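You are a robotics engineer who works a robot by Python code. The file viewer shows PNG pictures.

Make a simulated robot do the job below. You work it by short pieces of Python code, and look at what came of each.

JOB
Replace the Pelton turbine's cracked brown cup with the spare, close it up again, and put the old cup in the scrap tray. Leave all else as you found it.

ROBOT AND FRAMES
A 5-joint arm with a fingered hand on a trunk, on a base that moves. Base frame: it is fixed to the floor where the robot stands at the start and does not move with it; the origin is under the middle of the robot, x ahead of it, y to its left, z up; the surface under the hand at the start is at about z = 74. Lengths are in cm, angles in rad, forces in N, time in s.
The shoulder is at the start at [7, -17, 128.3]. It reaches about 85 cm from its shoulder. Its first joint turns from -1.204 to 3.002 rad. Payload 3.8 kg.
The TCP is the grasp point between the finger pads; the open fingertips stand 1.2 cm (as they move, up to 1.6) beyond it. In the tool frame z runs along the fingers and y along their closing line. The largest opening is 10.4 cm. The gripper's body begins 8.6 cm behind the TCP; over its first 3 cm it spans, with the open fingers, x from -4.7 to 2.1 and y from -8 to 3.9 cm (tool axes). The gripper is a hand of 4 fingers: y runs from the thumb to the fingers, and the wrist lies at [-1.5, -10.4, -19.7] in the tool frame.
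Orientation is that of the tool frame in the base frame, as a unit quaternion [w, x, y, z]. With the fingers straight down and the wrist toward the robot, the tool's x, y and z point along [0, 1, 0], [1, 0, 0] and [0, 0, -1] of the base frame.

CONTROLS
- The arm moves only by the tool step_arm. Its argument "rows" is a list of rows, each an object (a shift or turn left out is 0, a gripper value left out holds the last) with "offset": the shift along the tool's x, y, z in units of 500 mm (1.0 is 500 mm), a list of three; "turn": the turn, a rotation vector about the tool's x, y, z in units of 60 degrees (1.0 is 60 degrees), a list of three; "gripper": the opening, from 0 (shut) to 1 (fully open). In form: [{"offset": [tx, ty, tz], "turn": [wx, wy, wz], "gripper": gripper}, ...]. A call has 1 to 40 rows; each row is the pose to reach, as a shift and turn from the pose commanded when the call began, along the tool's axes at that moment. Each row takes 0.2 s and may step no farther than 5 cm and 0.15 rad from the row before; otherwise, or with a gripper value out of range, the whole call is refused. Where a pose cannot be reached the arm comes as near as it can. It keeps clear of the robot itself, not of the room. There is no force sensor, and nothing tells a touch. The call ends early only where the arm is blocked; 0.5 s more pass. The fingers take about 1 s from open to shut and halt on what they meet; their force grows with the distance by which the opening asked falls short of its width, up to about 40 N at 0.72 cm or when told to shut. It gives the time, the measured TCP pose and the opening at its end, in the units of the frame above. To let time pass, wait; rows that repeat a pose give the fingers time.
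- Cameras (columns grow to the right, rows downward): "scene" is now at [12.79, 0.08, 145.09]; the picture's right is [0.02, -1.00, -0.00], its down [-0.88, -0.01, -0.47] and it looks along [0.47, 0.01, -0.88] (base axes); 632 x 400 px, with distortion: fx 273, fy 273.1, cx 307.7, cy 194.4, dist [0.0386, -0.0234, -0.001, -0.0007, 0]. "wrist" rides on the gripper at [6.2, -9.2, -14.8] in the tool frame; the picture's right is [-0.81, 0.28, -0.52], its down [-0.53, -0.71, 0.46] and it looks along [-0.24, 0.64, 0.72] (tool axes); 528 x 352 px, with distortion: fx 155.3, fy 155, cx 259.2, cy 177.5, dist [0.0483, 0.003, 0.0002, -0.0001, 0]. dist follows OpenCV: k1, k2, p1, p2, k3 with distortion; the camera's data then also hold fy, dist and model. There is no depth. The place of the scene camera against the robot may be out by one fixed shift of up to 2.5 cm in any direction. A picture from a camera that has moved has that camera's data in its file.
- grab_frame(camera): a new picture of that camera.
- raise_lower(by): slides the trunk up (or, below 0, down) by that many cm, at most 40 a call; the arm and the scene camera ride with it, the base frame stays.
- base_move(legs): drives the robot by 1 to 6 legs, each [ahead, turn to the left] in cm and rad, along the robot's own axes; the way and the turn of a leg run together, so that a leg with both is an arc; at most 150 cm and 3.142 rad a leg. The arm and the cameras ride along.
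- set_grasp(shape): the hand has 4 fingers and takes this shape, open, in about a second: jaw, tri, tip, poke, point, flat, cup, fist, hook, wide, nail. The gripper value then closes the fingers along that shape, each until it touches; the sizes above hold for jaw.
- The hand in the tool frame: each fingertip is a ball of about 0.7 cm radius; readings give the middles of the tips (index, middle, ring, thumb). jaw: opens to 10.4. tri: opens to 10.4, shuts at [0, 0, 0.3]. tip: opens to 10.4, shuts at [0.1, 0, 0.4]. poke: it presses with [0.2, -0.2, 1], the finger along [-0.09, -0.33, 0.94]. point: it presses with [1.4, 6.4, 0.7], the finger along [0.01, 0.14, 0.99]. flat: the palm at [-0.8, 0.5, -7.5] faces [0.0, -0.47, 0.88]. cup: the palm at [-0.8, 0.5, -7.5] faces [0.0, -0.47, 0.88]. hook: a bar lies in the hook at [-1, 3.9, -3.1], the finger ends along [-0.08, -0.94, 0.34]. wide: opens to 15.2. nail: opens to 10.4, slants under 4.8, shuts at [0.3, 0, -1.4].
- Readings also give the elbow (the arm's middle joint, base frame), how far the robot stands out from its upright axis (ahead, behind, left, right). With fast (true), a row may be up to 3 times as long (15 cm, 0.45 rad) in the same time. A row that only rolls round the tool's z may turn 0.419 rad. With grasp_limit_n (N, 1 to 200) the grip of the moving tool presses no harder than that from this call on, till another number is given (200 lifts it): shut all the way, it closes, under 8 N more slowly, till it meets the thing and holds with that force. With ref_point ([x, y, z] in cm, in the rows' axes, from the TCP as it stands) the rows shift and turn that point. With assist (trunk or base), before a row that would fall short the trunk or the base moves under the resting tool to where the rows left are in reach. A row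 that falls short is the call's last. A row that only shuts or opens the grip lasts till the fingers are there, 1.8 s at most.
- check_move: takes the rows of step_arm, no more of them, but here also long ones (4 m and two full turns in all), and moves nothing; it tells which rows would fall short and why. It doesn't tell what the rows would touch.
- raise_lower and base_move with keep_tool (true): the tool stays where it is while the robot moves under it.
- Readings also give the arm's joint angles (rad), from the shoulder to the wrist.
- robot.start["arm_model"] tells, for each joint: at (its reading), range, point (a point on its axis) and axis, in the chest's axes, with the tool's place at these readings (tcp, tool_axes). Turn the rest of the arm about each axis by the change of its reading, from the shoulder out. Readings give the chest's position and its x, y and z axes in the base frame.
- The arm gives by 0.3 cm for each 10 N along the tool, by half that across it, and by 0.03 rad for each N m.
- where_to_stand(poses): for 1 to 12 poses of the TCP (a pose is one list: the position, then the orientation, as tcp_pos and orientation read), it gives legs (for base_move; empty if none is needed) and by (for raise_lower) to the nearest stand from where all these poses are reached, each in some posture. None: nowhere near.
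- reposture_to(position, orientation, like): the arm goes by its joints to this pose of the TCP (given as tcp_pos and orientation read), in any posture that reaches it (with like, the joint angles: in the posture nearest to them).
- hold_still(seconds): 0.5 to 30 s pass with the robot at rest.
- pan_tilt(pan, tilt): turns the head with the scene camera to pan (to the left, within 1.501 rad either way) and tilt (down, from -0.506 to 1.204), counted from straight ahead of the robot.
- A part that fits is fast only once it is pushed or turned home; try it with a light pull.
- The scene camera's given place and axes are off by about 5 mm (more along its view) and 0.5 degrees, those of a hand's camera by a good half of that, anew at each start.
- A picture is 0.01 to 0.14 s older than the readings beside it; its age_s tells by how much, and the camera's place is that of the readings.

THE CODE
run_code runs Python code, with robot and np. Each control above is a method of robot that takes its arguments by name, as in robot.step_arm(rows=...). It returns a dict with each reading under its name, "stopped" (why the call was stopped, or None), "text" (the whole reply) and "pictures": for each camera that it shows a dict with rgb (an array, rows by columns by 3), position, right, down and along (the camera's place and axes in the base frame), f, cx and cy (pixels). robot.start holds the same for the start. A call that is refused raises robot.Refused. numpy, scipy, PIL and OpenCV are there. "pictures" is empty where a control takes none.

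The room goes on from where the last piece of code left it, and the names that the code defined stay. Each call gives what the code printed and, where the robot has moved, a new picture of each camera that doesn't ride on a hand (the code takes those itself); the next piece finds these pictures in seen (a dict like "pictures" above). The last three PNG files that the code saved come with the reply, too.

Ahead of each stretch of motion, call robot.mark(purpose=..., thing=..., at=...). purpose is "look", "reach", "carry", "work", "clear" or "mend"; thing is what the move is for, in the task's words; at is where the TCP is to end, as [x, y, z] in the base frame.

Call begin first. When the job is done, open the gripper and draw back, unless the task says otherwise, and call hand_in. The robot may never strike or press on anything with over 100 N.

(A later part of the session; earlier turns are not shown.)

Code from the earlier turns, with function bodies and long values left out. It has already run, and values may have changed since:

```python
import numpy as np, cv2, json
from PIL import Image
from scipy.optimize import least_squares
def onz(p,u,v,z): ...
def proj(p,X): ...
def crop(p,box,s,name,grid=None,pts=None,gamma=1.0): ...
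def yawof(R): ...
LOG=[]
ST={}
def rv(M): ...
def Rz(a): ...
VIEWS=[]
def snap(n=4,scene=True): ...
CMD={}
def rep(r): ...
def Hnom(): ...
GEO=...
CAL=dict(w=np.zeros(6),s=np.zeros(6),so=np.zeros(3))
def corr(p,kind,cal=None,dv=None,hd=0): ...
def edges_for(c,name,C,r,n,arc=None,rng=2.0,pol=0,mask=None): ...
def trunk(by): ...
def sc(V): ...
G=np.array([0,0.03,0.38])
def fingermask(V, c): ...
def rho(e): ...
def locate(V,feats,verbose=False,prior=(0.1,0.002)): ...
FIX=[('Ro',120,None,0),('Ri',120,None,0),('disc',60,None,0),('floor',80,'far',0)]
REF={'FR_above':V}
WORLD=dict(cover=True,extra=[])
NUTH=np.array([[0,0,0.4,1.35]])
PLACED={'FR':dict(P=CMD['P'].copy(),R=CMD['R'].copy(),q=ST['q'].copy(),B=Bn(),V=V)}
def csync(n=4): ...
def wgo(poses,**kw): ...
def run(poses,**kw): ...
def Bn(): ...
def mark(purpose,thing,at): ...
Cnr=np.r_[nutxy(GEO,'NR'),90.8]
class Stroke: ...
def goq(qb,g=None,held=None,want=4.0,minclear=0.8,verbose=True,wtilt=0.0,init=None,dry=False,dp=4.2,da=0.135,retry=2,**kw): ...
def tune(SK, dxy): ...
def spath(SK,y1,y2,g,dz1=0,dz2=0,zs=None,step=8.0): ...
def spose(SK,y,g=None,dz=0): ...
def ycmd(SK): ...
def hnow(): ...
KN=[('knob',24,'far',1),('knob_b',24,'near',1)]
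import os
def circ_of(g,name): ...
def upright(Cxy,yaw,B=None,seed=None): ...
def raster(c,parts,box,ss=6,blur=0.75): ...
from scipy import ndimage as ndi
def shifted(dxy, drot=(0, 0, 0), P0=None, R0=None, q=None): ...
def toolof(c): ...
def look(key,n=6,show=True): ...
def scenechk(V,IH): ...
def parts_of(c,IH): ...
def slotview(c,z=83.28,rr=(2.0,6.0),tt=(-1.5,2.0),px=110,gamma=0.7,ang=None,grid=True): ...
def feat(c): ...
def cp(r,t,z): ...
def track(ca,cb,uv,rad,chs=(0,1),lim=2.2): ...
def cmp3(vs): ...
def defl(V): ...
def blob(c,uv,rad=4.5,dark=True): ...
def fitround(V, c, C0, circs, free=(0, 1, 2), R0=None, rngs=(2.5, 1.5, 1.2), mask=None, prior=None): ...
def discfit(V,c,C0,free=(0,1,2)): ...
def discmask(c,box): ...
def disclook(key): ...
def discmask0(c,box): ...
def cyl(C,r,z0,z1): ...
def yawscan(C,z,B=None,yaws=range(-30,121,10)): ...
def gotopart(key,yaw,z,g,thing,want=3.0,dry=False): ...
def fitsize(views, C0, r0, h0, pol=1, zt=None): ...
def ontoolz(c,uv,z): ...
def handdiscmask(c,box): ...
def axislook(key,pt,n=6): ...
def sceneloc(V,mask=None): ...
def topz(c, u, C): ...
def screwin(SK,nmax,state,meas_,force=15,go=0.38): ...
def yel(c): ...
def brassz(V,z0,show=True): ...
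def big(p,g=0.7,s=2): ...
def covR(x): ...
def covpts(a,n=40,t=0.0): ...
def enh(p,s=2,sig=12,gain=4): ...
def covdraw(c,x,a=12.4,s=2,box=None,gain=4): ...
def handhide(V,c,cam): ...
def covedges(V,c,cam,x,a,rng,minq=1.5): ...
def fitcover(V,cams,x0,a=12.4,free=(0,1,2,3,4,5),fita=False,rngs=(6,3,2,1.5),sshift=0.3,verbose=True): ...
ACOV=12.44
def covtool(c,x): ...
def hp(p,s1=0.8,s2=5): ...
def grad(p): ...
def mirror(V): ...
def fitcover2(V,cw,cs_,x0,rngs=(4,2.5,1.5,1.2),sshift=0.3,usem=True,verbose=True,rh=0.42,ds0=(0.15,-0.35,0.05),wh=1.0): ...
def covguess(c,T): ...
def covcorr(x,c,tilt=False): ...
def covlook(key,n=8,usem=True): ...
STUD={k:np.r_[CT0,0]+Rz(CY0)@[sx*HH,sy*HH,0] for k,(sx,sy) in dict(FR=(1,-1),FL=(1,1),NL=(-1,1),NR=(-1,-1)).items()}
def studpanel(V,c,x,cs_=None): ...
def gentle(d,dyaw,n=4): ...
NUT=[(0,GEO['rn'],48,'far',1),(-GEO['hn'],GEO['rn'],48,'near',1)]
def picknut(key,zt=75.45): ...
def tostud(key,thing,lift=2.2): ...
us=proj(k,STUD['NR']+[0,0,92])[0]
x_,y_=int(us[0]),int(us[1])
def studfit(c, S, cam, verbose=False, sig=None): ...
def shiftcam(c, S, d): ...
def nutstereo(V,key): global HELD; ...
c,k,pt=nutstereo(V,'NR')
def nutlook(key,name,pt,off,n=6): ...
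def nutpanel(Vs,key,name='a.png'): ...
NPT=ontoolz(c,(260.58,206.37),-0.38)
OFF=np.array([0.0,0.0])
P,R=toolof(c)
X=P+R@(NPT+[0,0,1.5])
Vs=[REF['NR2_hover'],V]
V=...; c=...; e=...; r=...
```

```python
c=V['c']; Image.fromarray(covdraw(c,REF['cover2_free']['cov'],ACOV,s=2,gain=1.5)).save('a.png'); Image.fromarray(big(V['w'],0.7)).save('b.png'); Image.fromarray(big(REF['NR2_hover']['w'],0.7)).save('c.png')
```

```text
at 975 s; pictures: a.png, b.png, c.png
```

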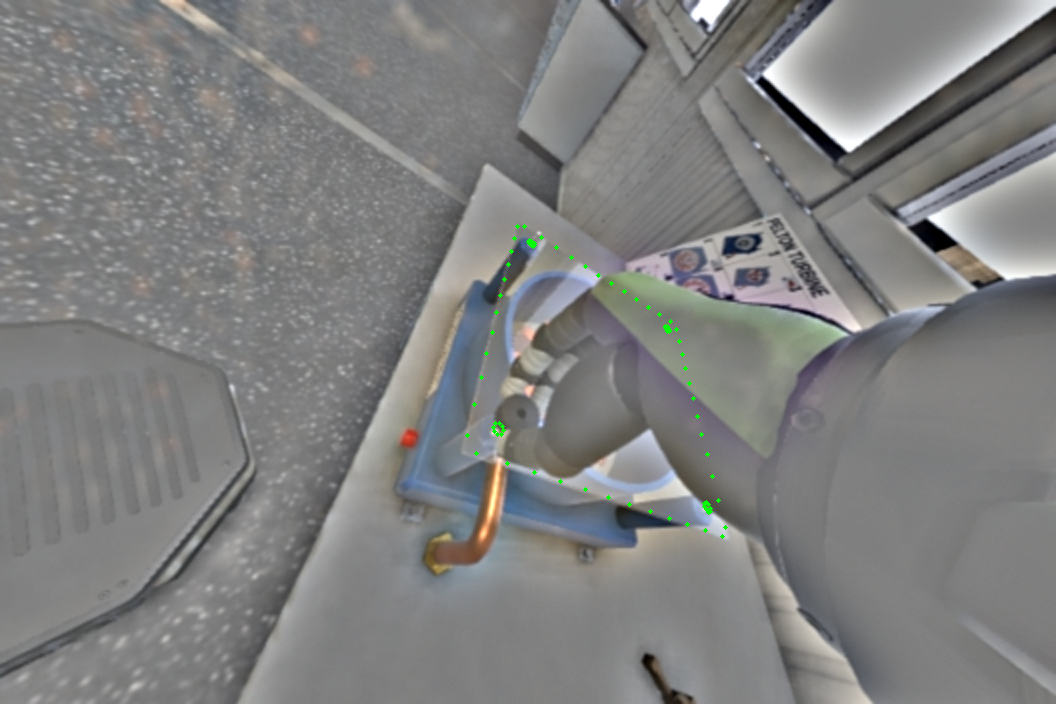

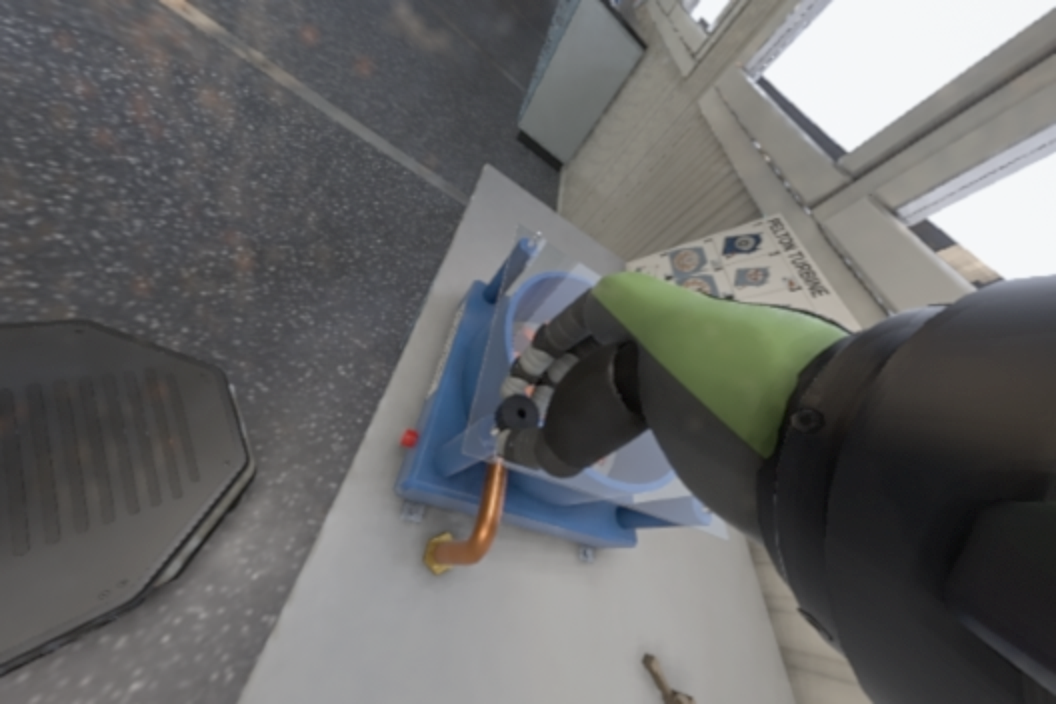

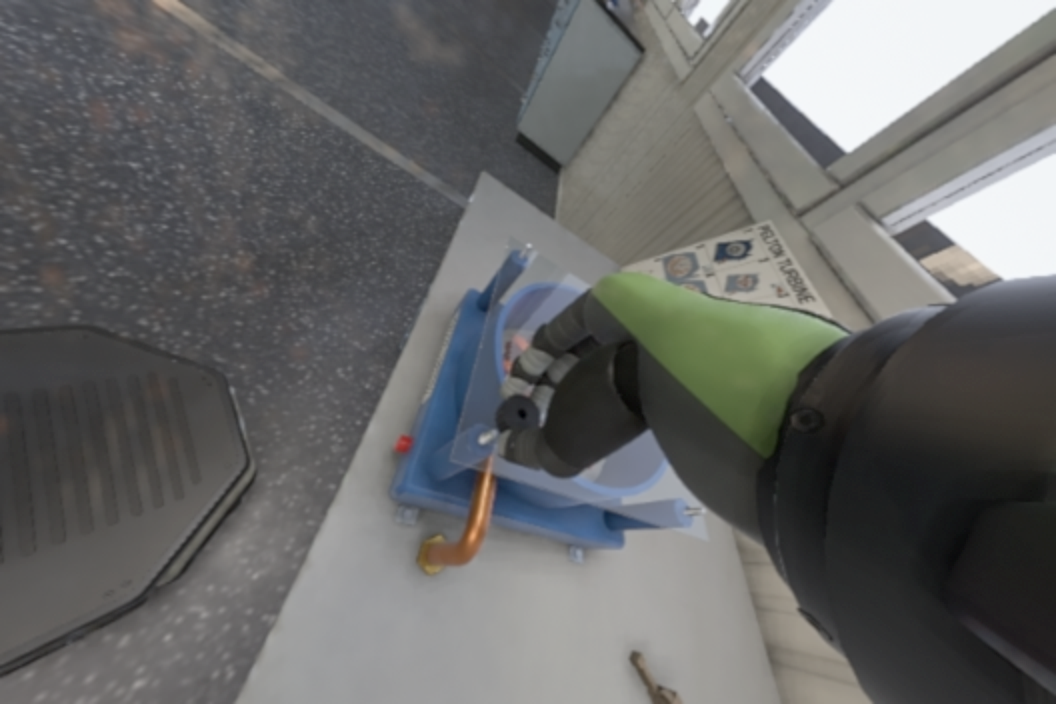

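```python
import inspect
XCOV=REF['cover2_free']['cov']
def locate2(V,feats,prior=(0.1,0.002),verbose=False,wcov=1.0):
    dv=np.zeros(6); Rc=covR(XCOV)
    for rng in (2.5,1.5,1.2):
        c=corr(V['w'],'w',CAL,dv); m=fingermask(V,c); E=[]
        for name,n,arc_,pol in feats:
            C,r=circ_of(GEO,name); e=edges_for(c,name,C,r,n,arc_,rng if name not in('Ro','Ri') else min(rng,1.6),pol,m)
            if e is not None and len(e[0]): E.append((C+r*np.c_[np.cos(e[0]),np.sin(e[0]),0*e[0]],e[1],e[2],name))
        X,uv,nr=covedges(V,c,'w',XCOV,ACOV,rng); E.append(((X*ACOV)@Rc.T+XCOV[:3],uv,nr,'cov'))
        X=np.vstack([e[0] for e in E]);uv=np.vstack([e[1] for e in E]);nr=np.vstack([e[2] for e in E])
        f=lambda d: np.r_[d/np.r_[[prior[0]]*3,[prior[1]]*3],0.6*rho(((proj(corr(V['w'],'w',CAL,d),X)-uv)*nr).sum(1)/0.3)]
        s=least_squares(f,dv,x_scale=np.r_[[.1]*3,[.002]*3]); dv=s.x
    c=corr(V['w'],'w',CAL,dv); V['c']=c; V['E']=E
    if verbose: print([(e[3],len(e[0]),float(np.median(np.abs(((proj(c,e[0])-e[1])*e[2]).sum(1))).round(2))) for e in E],toolof(c)[0])
    return c
V=snap(8)
for W_ in [REF['NR2_hover'],REF['NR2_low'],REF['NR2_low2'],V]:
    c=locate2(W_,FIX+KN,verbose=True); P,R=toolof(c); print('  bottom-stud',(P+R@(NPT+[0,0,1.5])-STUD['NR']).round(3),'read',W_['P'])
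im=Image.fromarray(V['w']['rgb'].astype(np.uint8)).resize((1056*3//2,704*3//2),Image.LANCZOS)
from PIL import ImageDraw
d=ImageDraw.Draw(im)
for e in V['E']:
    for u in e[1]: d.ellipse([(u[0]+.5)*3-1,(u[1]+.5)*3-1,(u[0]+.5)*3+1,(u[1]+.5)*3+1],fill=(255,0,0))
im.save('b.png')
nutpanel([REF['NR2_low'],REF['NR2_low2'],V],'NR')
```

```text
[('Ro', 27, 0.3), ('Ri', 24, 0.49), ('cov', 92, 0.32)] [ 32.988 -14.069  94.203]
  bottom-stud [ 0.036  0.262 93.083] read [ 32.74 -14.27  94.26]
[('Ro', 25, 0.22), ('Ri', 22, 0.27), ('floor', 5, 0.1), ('cov', 83, 0.35)] [ 33.024 -14.169  92.342]
  bottom-stud [ 0.072  0.161 91.222] read [ 32.82 -14.26  92.34]
[('Ro', 17, 0.24), ('Ri', 25, 0.21), ('floor', 5, 0.09), ('cov', 87, 0.36)] [ 32.96  -14.154  92.443]
  bottom-stud [ 0.009  0.176 91.322] read [ 32.85 -14.28  92.46]
[('Ro', 18, 0.23), ('Ri', 25, 0.21), ('floor', 5, 0.08), ('cov', 88, 0.38)] [ 32.962 -14.155  92.448]
  bottom-stud [ 0.011  0.175 91.328] read [ 32.85 -14.28  92.46]
at 975 s; pictures: b.png, a.png
```

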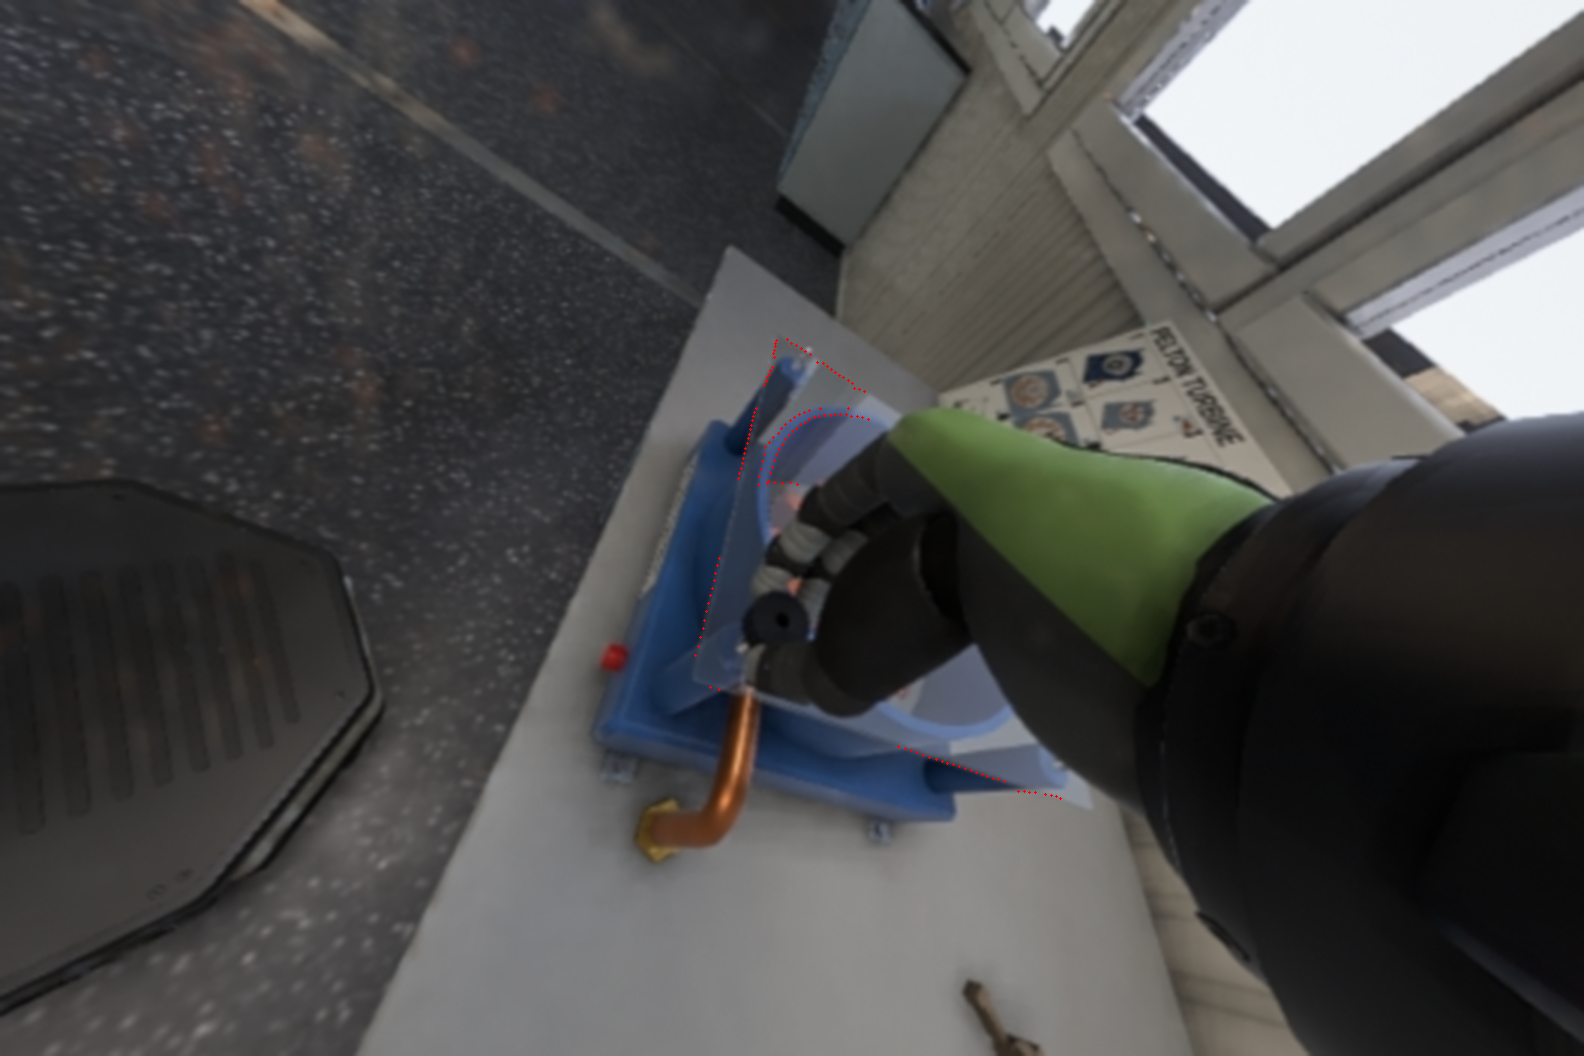

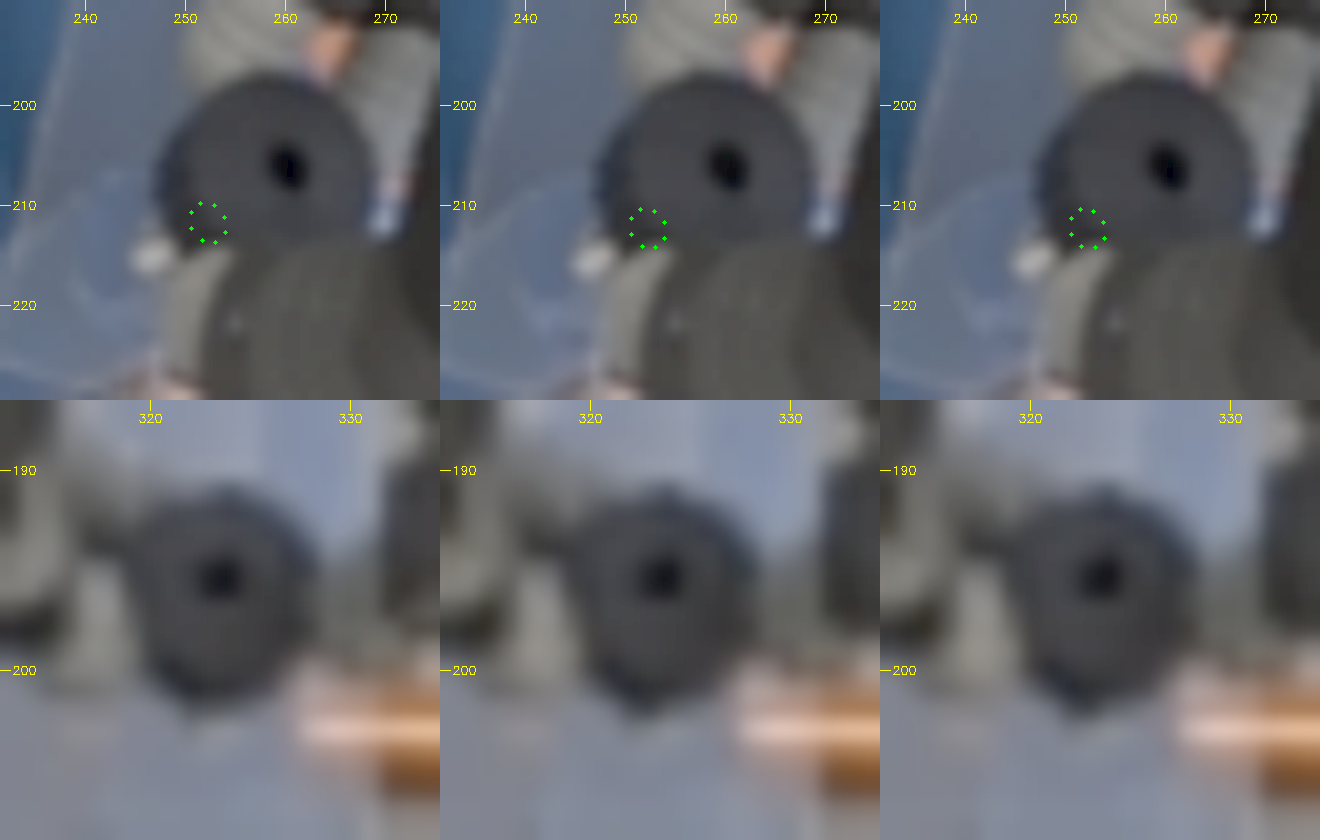

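```python
V0=V
r=gentle([0.07,-0.02],0,n=2)
r=trunk(-0.75); csync(); rep(r)
V=snap(8); REF['NR2_in']=V
for W_ in [V0,V]:
    c=locate(W_,FIX+KN); P,R=toolof(c); print('A bottom-stud',(P+R@(NPT+[0,0,1.5])-STUD['NR']).round(3))
    c=locate2(W_,FIX+KN); P,R=toolof(c); print('B bottom-stud',(P+R@(NPT+[0,0,1.5])-STUD['NR']).round(3),'read',W_['P'],'hole',blob(c,(260.6,206.5),3.4)[0].round(2),'g',W_['g'],W_['tips'][[0,1,3]].ravel())
nutpanel([V0,V],'NR')
```

```text
t 975.7 P [ 32.91 -14.36  92.63] yaw 89.7 err [-0.025  0.009  0.178] [-0.002 -0.002 -0.003] q [-0.901  1.909  2.133 -0.143  1.349] h 130.18 g 1.36
t 976.5 P [ 32.94 -14.3   91.77] yaw 89.8 err [0.005 0.069 0.068] [-0.002 -0.002 -0.001] q [-0.901  1.909  2.133 -0.143  1.349] h 129.49 g 1.35
A bottom-stud [-0.112 -0.032 91.382]
B bottom-stud [ 0.011  0.175 91.328] read [ 32.85 -14.28  92.46] hole [260.33 206.21] g 1.36 [ 0.89  1.39  0.45 -0.94  1.38  0.35  0.03 -1.68  0.29]
A bottom-stud [-0.008  0.039 90.672]
B bottom-stud [ 0.088  0.176 90.644] read [ 32.94 -14.3   91.77] hole [260.25 206.37] g 1.35 [ 0.89  1.39  0.45 -0.94  1.38  0.35  0.03 -1.68  0.29]
at 977 s; pictures: scene, a.png
```

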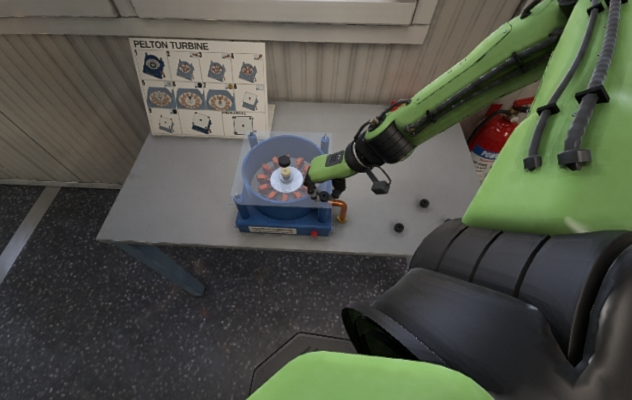

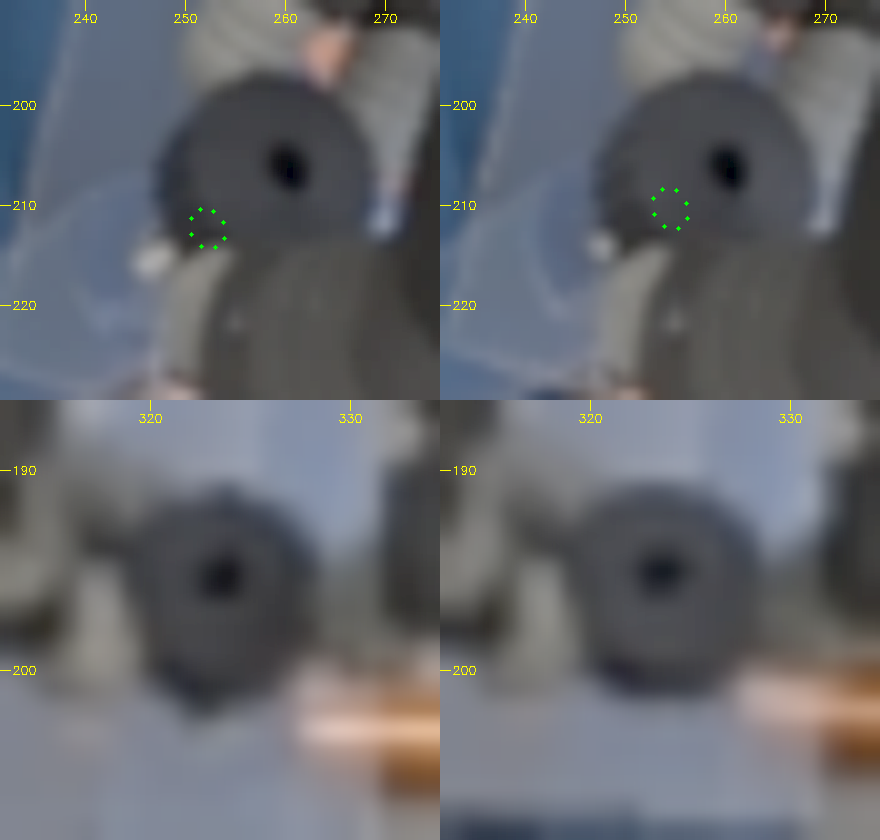

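```python
V0=V
r=trunk(-0.72); csync(); rep(r)
V=snap(8); REF['NR2_in2']=V
for W_ in [V]:
    c=locate(W_,FIX+KN); P,R=toolof(c); print('A bottom-stud',(P+R@(NPT+[0,0,1.5])-STUD['NR']).round(3))
    c=locate2(W_,FIX+KN); P,R=toolof(c); print('B bottom-stud',(P+R@(NPT+[0,0,1.5])-STUD['NR']).round(3),'read',W_['P'],'hole',blob(c,(260.6,206.5),3.4)[0].round(2),'g',W_['g'],W_['tips'][[0,1,3]].ravel())
nutpanel([V0,V],'NR')
```

```text
t 977.3 P [ 32.88 -14.24  91.14] yaw 89.7 err [-0.049  0.057  0.138] [-0.001 -0.003 -0.003] q [-0.897  1.915  2.136 -0.143  1.356] h 128.54 g 1.44
A bottom-stud [-0.082  0.043 90.073]
B bottom-stud [ 0.011  0.251 89.992] read [ 32.88 -14.24  91.14] hole [261.16 207.03] g 1.44 [ 0.89  1.39  0.44 -0.87  1.41  0.25 -0.14 -1.8   0.34]
at 977 s; pictures: scene, a.png
```

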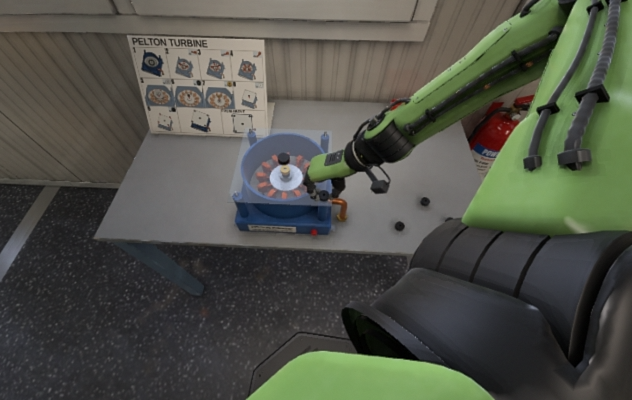

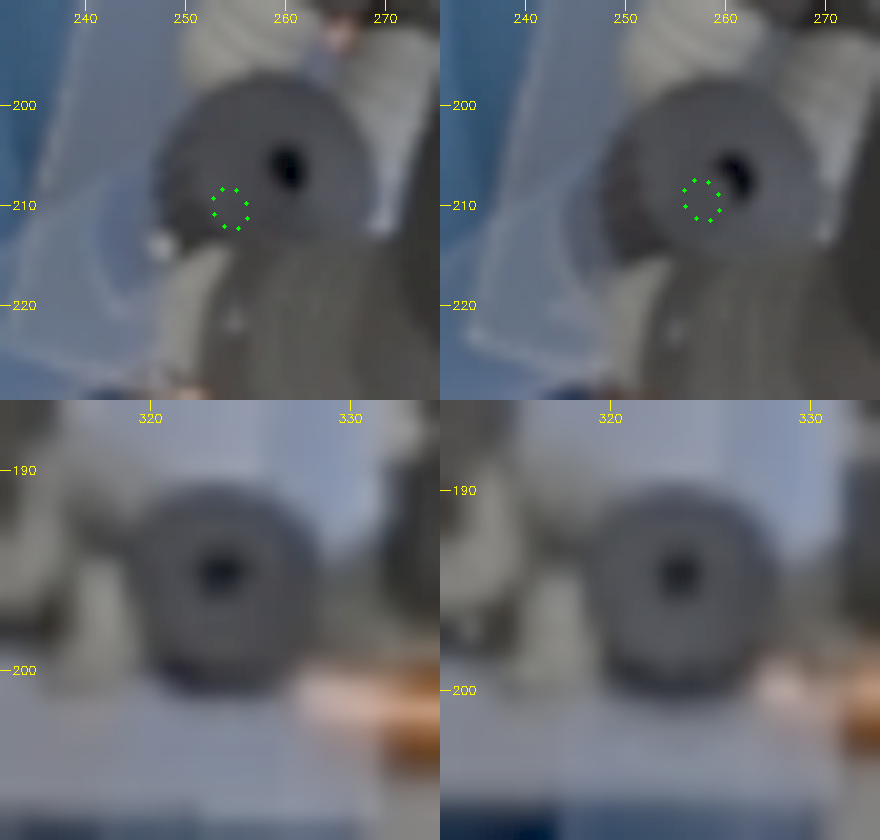

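```python
print(Cnr,Bn(),CMD['P'],G)
S0=Stroke(Cnr,Bn(),tmax=6.8); print('free h',S0.h,S0.ya,S0.yb)
SK=Stroke(Cnr,Bn(),tmax=6.8,ylim=(-24,100),h=Bn()[3]); print(SK.h,SK.ya,SK.yb)
tune(SK,np.array([0.03,0.03]))
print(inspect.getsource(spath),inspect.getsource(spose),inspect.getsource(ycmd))
p=spose(SK,40,0.0); print(ycmd(SK),p[0],rv(p[1]@CMD['R'].T))
for p in spath(SK,40,SK.ya,0.0): print(p[0],(p[0]+p[1]@G).round(2),np.degrees(np.arccos(-p[1][2,2])).round(1))
```

```text
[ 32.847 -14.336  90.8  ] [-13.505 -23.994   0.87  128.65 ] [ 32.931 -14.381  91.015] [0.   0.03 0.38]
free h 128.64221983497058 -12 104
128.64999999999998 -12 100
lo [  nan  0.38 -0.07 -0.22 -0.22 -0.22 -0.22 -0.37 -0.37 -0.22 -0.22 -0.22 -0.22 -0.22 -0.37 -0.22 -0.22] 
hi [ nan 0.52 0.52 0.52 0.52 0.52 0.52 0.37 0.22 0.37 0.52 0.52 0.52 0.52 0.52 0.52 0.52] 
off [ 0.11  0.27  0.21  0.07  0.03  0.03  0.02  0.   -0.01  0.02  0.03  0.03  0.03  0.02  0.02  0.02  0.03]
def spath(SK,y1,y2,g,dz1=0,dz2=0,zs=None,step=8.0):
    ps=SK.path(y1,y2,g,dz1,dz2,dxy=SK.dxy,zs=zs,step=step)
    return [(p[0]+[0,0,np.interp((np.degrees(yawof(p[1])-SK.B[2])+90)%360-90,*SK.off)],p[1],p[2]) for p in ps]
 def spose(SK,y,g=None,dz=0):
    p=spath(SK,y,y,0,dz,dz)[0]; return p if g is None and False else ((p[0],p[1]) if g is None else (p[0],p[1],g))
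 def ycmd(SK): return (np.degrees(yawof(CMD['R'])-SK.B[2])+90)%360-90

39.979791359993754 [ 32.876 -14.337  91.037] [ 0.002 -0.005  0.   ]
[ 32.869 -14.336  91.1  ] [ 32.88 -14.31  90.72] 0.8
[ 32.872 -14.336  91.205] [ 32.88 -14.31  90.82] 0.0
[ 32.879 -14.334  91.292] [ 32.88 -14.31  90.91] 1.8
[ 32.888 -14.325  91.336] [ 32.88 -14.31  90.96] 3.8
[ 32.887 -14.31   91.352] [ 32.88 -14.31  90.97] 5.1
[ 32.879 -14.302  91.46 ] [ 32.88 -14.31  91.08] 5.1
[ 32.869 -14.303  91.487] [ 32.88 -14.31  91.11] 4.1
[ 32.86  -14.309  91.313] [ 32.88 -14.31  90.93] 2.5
at 977 s; pictures: scene
```

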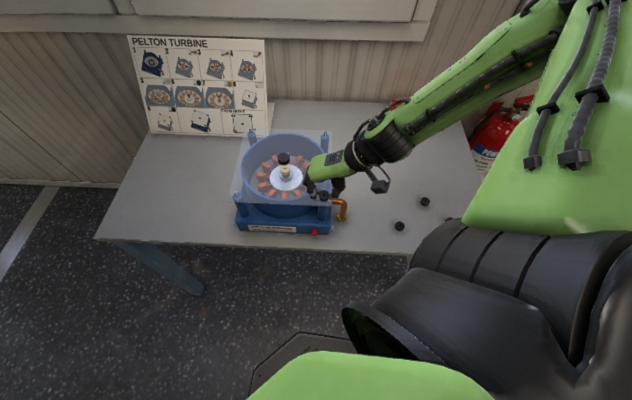

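```python
for p in spath(SK,SK.yb,SK.ya,0.0): print((p[0]+p[1]@G)[2].round(2),end=' ')
print()
def mknutz(key):
    def nutz(V,z0):
        c=locate2(V,FIX+KN); S=STUD[key]
        x,n,e=fitround(V,c,[S[0],S[1],z0],NUT,(2,),rngs=(2.5,1.5,1.2))
        u,w=blob(c,proj(c,np.r_[S[:2],x[2]])[0],3.4); zs=np.arange(90.8,92.2,0.01); d=np.linalg.norm(proj(c,np.c_[0*zs+S[0],0*zs+S[1],zs])-u,axis=1)
        print('    outline %.2f (%d) hole %.2f miss %.1f area %.1f TCP'%(x[2],n,zs[d.argmin()],d.min(),w),toolof(c)[0]); return x[2]
    return nutz
mark('work','near right thumb nut',Cnr+[0,0,0.4])
r=run(spath(SK,40,SK.ya,0.0),grasp_limit_n=15); LOG[-1]['loaded']=True; rep(r)
stNR=dict(tot=40-SK.ya,z=91.55,V=[]); V=snap(4,scene=False); stNR['V'].append(V); stNR['z']=mknutz('NR')(V,91.55); print(ST['tips'][[0,1,3]].ravel())
print(screwin(SK,2,stNR,mknutz('NR'),force=15))
def nutrow(Vs,key,name='a.png'):
    T=[]
    for V in Vs:
        c=V['c']; crop(c,(238,188,282,228),8,'_t.png',10,pts=proj(c,cyl(STUD[key],0.25,91,91)[::8]),gamma=0.55); T.append(np.array(Image.open('_t.png')))
    os.remove('_t.png')
    while len(T)%4 and len(T)>4: T.append(T[0]*0)
    Image.fromarray(np.vstack([np.hstack(T[i:i+4]) for i in range(0,len(T),4)])).save(name)
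nutrow(stNR['V'],'NR')
```

```text
90.96 90.97 90.98 90.99 90.96 90.91 90.81 90.68 90.69 90.82 90.92 90.95 90.97 91.08 91.11 90.93 
t 979.3 P [ 32.95 -14.21  91.36] yaw 37.8 err [0.09  0.099 0.047] [ 0.006  0.002 -0.001] q [-1.101  2.325  2.379 -0.991  2.498] h 128.64 g 1.29
    outline 91.55 (10) hole 91.53 miss 0.2 area 16.0 TCP [ 32.875 -14.248  91.359]
[ 0.89  1.39  0.44 -0.98  1.43  0.38 -0.23 -1.84  0.3 ]
    outline 91.50 (9) hole 91.54 miss 0.3 area 14.8 TCP [ 32.847 -14.316  91.337]
 164 t989 err [-0.03 -0.03  0.02] eyaw -0.001 nut z 91.50 g 1.59 tips [ 0.91  1.37 -0.93  1.37 -0.06 -1.76] h 128.64
    outline 91.48 (11) hole 91.49 miss 0.2 area 14.4 TCP [ 32.812 -14.332  91.316]
 276 t998 err [-0.06 -0.02 -0.02] eyaw -0.001 nut z 91.48 g 1.69 tips [ 0.79  1.44 -0.87  1.42 -0.11 -1.8 ] h 128.69
more
at 998 s; pictures: scene, a.png
```

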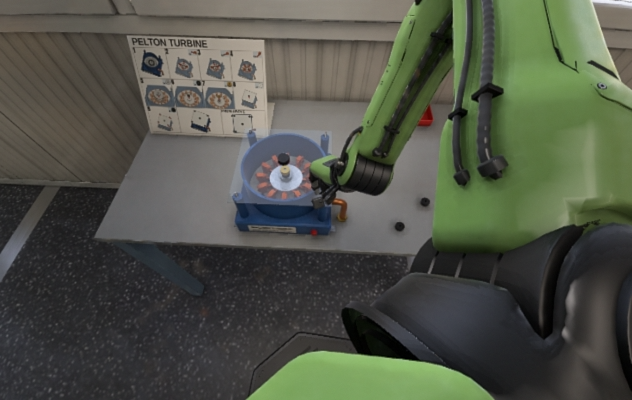

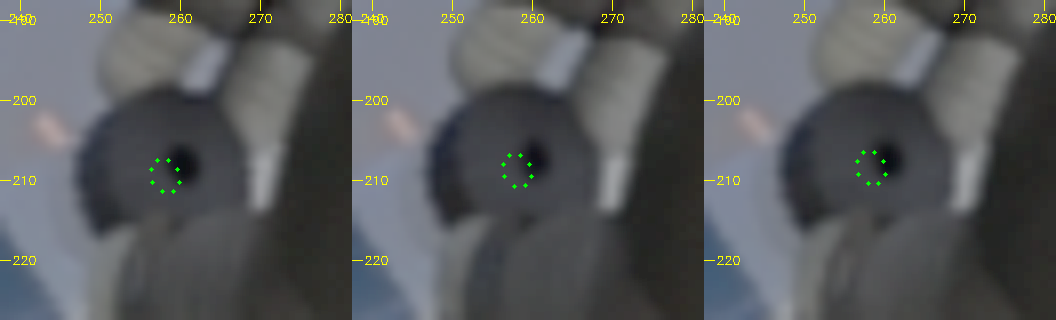

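```python
def screwto(SK,key,st,upto,force=15):
    f=mknutz(key)
    while st['tot']<upto:
        s=screwin(SK,1,st,f,force=force)
        if s!='more': return s
        ey=rv(ST['R']@CMD['R'].T)[2]
        if ST['tips'][3,0]<-0.4 or ey>0.008: return 'seat?'
    return 'more'
print(screwto(SK,'NR',stNR,900))
nutrow(stNR['V'][-8:],'NR')
```

```text
outline 91.41 (10) hole 91.45 miss 0.2 area 13.7 TCP [ 32.814 -14.339  91.364]
 388 t1007 err [-0.06 -0.06  0.03] eyaw 0.004 nut z 91.41 g 1.56 tips [ 0.89  1.42 -1.05  1.44 -0.02 -1.66] h 128.67
    outline 91.35 (12) hole 91.56 miss 0.7 area 11.1 TCP [ 32.845 -14.332  91.361]
 500 t1016 err [-0.03 -0.06  0.03] eyaw 0.004 nut z 91.35 g 1.75 tips [ 0.81  1.44 -0.93  1.39 -0.11 -1.84] h 128.81
    outline 91.33 (10) hole 91.53 miss 0.7 area 9.1 TCP [ 32.826 -14.366  91.366]
 612 t1026 err [-0.04 -0.06  0.03] eyaw 0.004 nut z 91.33 g 1.69 tips [ 0.89  1.48 -0.91  1.37 -0.03 -1.72] h 128.71
    outline 91.33 (12) hole 91.48 miss 0.4 area 9.5 TCP [ 32.833 -14.314  91.319]
 724 t1035 err [-0.05 -0.01  0.01] eyaw -0.001 nut z 91.33 g 1.6 tips [ 0.87  1.45 -0.91  1.37 -0.13 -1.84] h 128.79
    outline 91.33 (10) hole 91.65 miss 0.8 area 8.8 TCP [ 32.814 -14.36   91.348]
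 836 t1044 err [-0.07 -0.04  0.01] eyaw 0.004 nut z 91.33 g 1.79 tips [ 0.82  1.54 -0.96  1.49 -0.09 -1.7 ] h 128.63
    outline 91.34 (10) hole 91.73 miss 0.9 area 13.8 TCP [ 32.841 -14.414  91.361]
 948 t1054 err [-0.04 -0.07  0.01] eyaw 0.006 nut z 91.34 g 1.66 tips [ 0.93  1.5  -0.85  1.37 -0.03 -1.74] h 128.59
more
at 1054 s; pictures: scene, a.png
```

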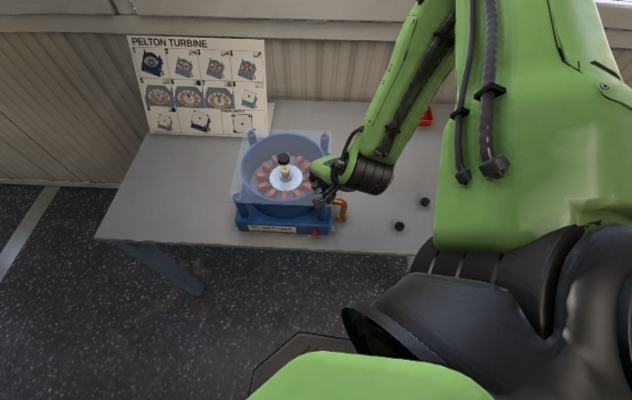

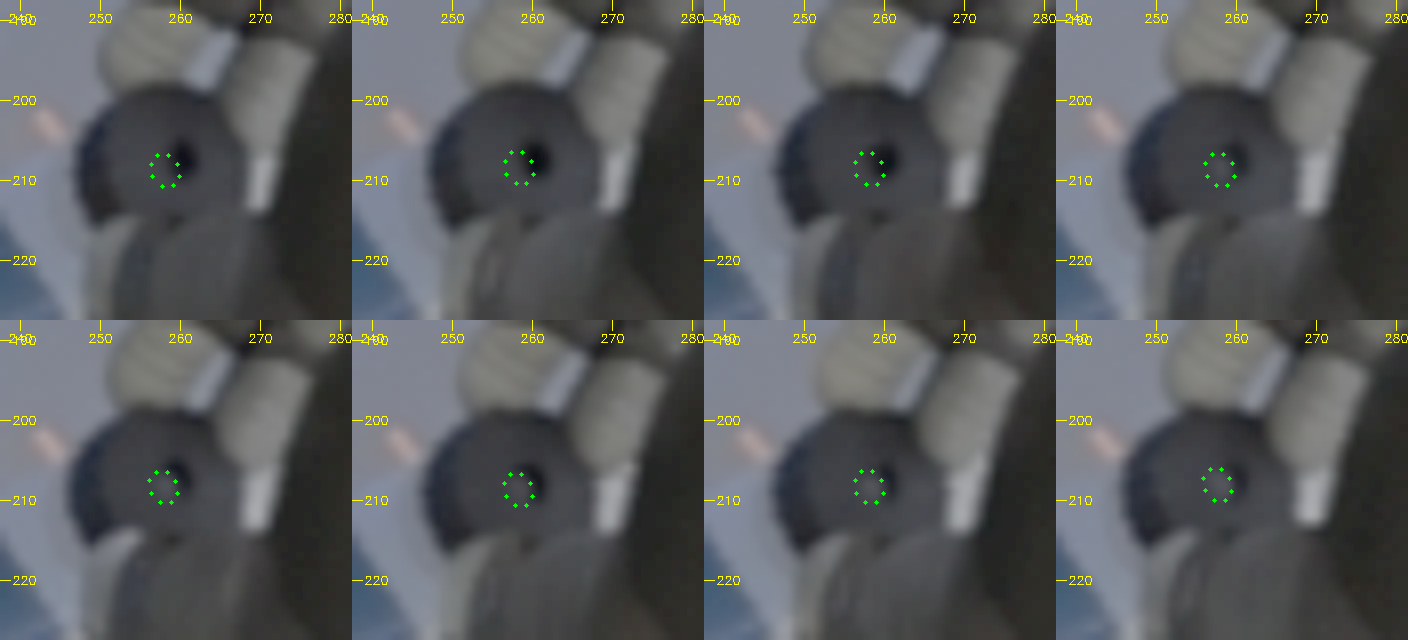

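```python
print(screwto(SK,'NR',stNR,1150,force=20))
nutrow(stNR['V'][-4:],'NR')
```

```text
outline 91.26 (11) hole 91.89 miss 2.8 area 7.9 TCP [ 32.82  -14.352  91.307]
1060 t1064 err [-0.13 -0.08  0.13] eyaw 0.001 nut z 91.26 g 1.64 tips [ 0.86  1.41 -0.99  1.49 -0.08 -1.67] h 128.84
    outline 91.26 (11) hole 92.04 miss 3.6 area 13.4 TCP [ 32.74  -14.349  91.349]
1172 t1073 err [-0.12 -0.06  0.14] eyaw -0.001 nut z 91.26 g 1.66 tips [ 0.85  1.49 -0.96  1.51 -0.08 -1.67] h 128.66
more
at 1073 s; pictures: scene, a.png
```

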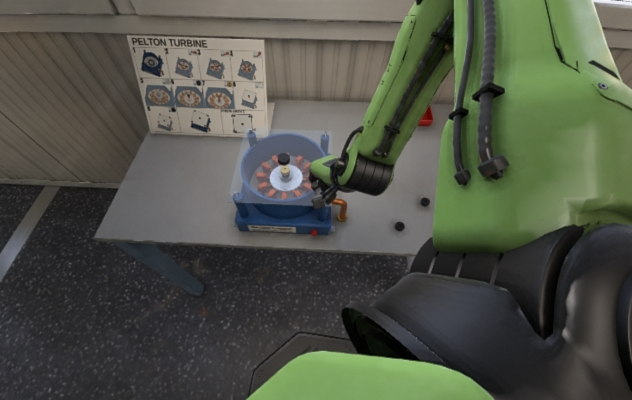

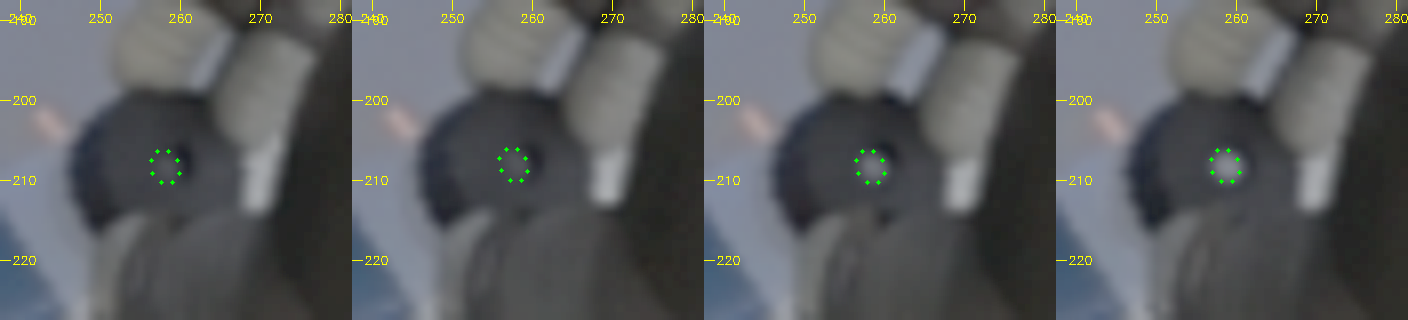

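```python
print(len(VIEWS))
idx=[]
for i,W_ in enumerate(VIEWS[:140]):
    for k in STUD:
        if np.linalg.norm(W_['P'][:2]-STUD[k][:2])<1.0 and W_['P'][2]<94: idx.append((i,k,round(float(W_['P'][2]),2),round(float((np.degrees(yawof(W_['R'])-W_['B'][2])+90)%360-90)),W_['g']))
print(idx)
```

```text
231
[(3, 'FR', 91.14, -20, 4.68), (4, 'FR', 91.1, -20, 1.67), (5, 'FR', 91.22, 46, 1.45), (6, 'FR', 91.17, -20, 3.45), (7, 'FR', 91.29, 47, 1.36), (8, 'FR', 91.09, -20, 3.47), (9, 'FR', 91.37, 50, 1.66), (10, 'FR', 91.41, 50, 1.7), (11, 'FR', 91.41, 50, 1.85), (12, 'FR', 91.42, 50, 1.73), (13, 'FR', 91.5, 52, 1.53), (14, 'FR', 91.4, 52, 1.53), (15, 'FR', 91.43, 52, 1.6), (16, 'FR', 91.35, 52, 1.53), (17, 'FR', 91.49, 52, 1.66), (18, 'FR', 91.36, 52, 1.73), (19, 'FR', 91.39, 52, 1.6), (20, 'FR', 91.47, 52, 1.61), (21, 'FR', 91.41, 52, 1.63), (22, 'FR', 91.64, 52, 1.56), (29, 'FL', 91.15, -20, 4.26), (30, 'FL', 91.03, 27, 1.23), (31, 'FL', 91.57, 72, 1.67), (32, 'FL', 91.43, 72, 1.75), (33, 'FL', 91.65, 72, 1.23), (34, 'FL', 91.42, 72, 1.63), (35, 'FL', 91.4, 72, 1.68), (36, 'FL', 91.53, 72, 1.57), (37, 'FL', 91.53, 72, 1.62), (38, 'FL', 91.43, 72, 1.77), (39, 'FL', 91.46, 72, 1.78), (40, 'FL', 91.48, 72, 1.79), (41, 'FL', 91.66, 72, 1.85), (48, 'NL', 91.23, -12, 4.48), (49, 'NL', 91.28, 102, 1.45), (50, 'NL', 91.26, 102, 1.78), (51, 'NL', 91.26, 102, 1.56), (52, 'NL', 91.27, 102, 1.8), (53, 'NL', 91.25, 102, 1.83), (54, 'NL', 91.3, 102, 1.66), (55, 'NL', 91.25, 102, 1.89), (56, 'NL', 91.2, 102, 1.83), (57, 'NL', 91.46, 102, 1.63), (58, 'NL', 91.73, 102, 1.6), (63, 'NR', 91.15, -14, 4.33), (64, 'NR', 91.17, 98, 1.64), (65, 'NR', 91.26, 98, 1.7), (66, 'NR', 91.33, 98, 1.55), (67, 'NR', 91.17, 98, 1.64), (68, 'NR', 91.2, 98, 1.59), (69, 'NR', 91.16, 98, 1.75), (70, 'NR', 91.19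, 98, 1.65), (71, 'NR', 91.17, 98, 1.82), (72, 'NR', 91.14, 98, 1.81), (73, 'NR', 91.35, 98, 1.42), (74, 'NR', 91.42, 98, 1.72)]
at 1073 s; pictures: none, as the robot has not moved
```

```python
Vs=[VIEWS[63],VIEWS[64],VIEWS[65],VIEWS[66],VIEWS[48],stNR['V'][-3],stNR['V'][-2],stNR['V'][-1]]
T=[]
for W_ in Vs:
    crop(W_['w'],(238,188,282,228),8,'_t.png',10,gamma=0.55); T.append(np.array(Image.open('_t.png')))
os.remove('_t.png'); Image.fromarray(np.vstack([np.hstack(T[:4]),np.hstack(T[4:])])).save('a.png')
```

```text
at 1073 s; pictures: a.png
```

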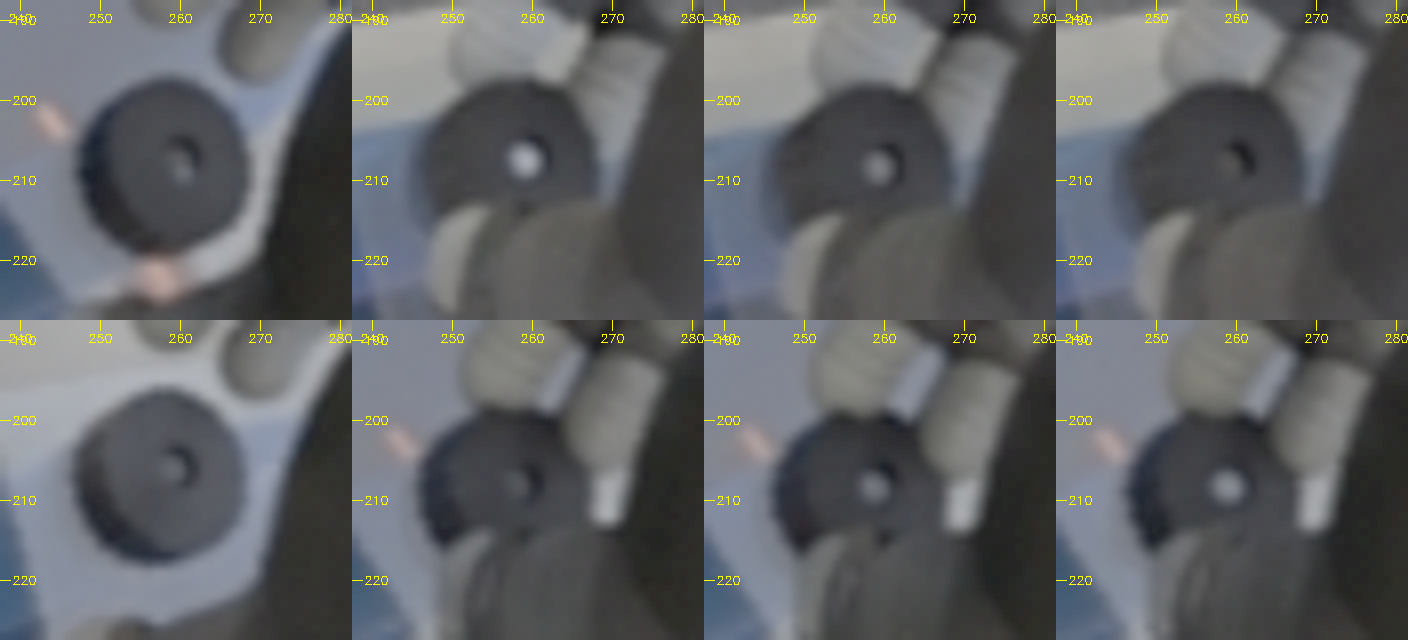

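```python
print(screwto(SK,'NR',stNR,1200,force=20))
nutrow(stNR['V'][-4:],'NR'); print(ST['tips'])
```

```text
outline 91.19 (21) hole 91.98 miss 0.9 area 17.8 TCP [ 33.499 -14.471  91.48 ]
1284 t1083 err [ 0.72 -0.17  0.2 ] eyaw -0.003 nut z 91.19 g 0.71 tips [ 0.97  1.17 -0.91  0.54 -0.9  -0.35] h 128.86
seat?
[[ 0.97  1.17  0.42]
 [-0.91  0.54  0.19]
 [-2.49 -0.42 -6.63]
 [-0.9  -0.35 -0.09]]
at 1083 s; pictures: scene, a.png
```

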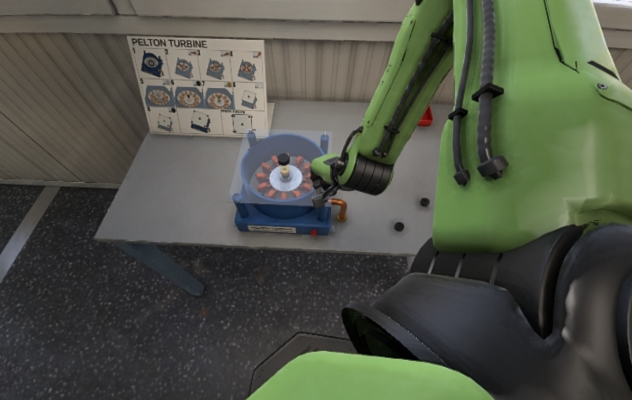

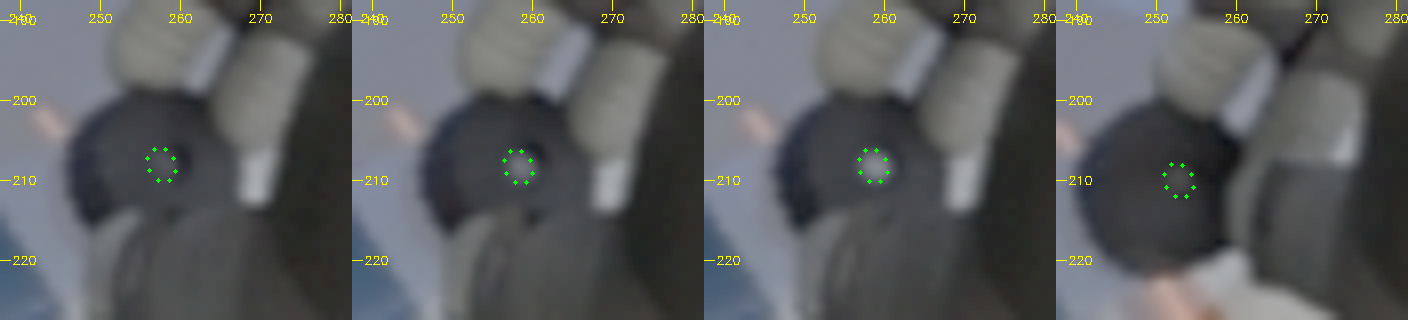

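```python
mark('clear','near right thumb nut',CMD['P']+[0,0,3.1])
r=wgo([(CMD['P'],CMD['R'],0.38)]); rep(r)
V0=snap(4,scene=False); REF['NR2_done']=V0; mknutz('NR')(V0,91.24)
r=trunk(131.9-Hnom()); csync(); rep(r)
V=snap(6); REF['NR2_clear']=V; mknutz('NR')(V,91.24)
T=[]
for W_ in [VIEWS[63],V0,V]:
    crop(W_['w'],(232,188,276,232),10,'_t.png',10,gamma=0.55); T.append(np.array(Image.open('_t.png')))
os.remove('_t.png'); Image.fromarray(np.hstack(T)).save('a.png')
print(WORLD,{k:(v['C'].round(2),v.get('on')) for k,v in PLACED.items()})
```

```text
t 1084.3 P [ 32.79 -14.25  91.35] yaw 37.8 err [-0.07   0.059  0.037] [ 0.004 -0.002 -0.001] q [-1.11   2.337  2.379 -1.002  2.506] h 128.73 g 4.2
    outline 91.17 (42) hole 91.44 miss 0.6 area 7.6 TCP [ 32.774 -14.259  91.297]
t 1085.3 P [ 32.92 -14.2   94.55] yaw 37.8 err [0.06  0.109 0.037] [ 0.003 -0.003 -0.001] q [-1.107  2.337  2.381 -1.002  2.505] h 131.85 g 4.02
    outline 91.26 (34) hole 91.58 miss 0.2 area 7.8 TCP [ 32.876 -14.219  94.443]
{'cover': True, 'extra': [array([ 41.87, -50.08,  74.77,   1.3 ]), array([ 47.48 , -43.106,  74.75 ,   1.3  ]), array([ 37.541, -36.018,  74.75 ,   1.3  ]), array([ 66.25, -22.85,  76.1 ,   1.3 ])], 'zc': 87.4, 'boxes': []} {'FR': (array([ 41.87, -50.08,  75.57]), None), 'FL': (array([ 47.48, -43.11,  75.55]), None), 'NL': (array([ 37.54, -36.02,  75.55]), None), 'NR': (array([ 38.81, -43.47,  75.55]), False), 'cover': (array([37.67, 28.64, 76.73]), False), 'brass': (array([ 45.27, -30.92,  75.55]), False), 'spacer': (array([ 51.44, -35.59,  75.05]), False), 'disc': (array([ 55.05, -26.05,  75.7 ]), False), 'old': (array([ 66.25, -22.85,  77.3 ]), None)}
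at 1085 s; pictures: scene, a.png
```

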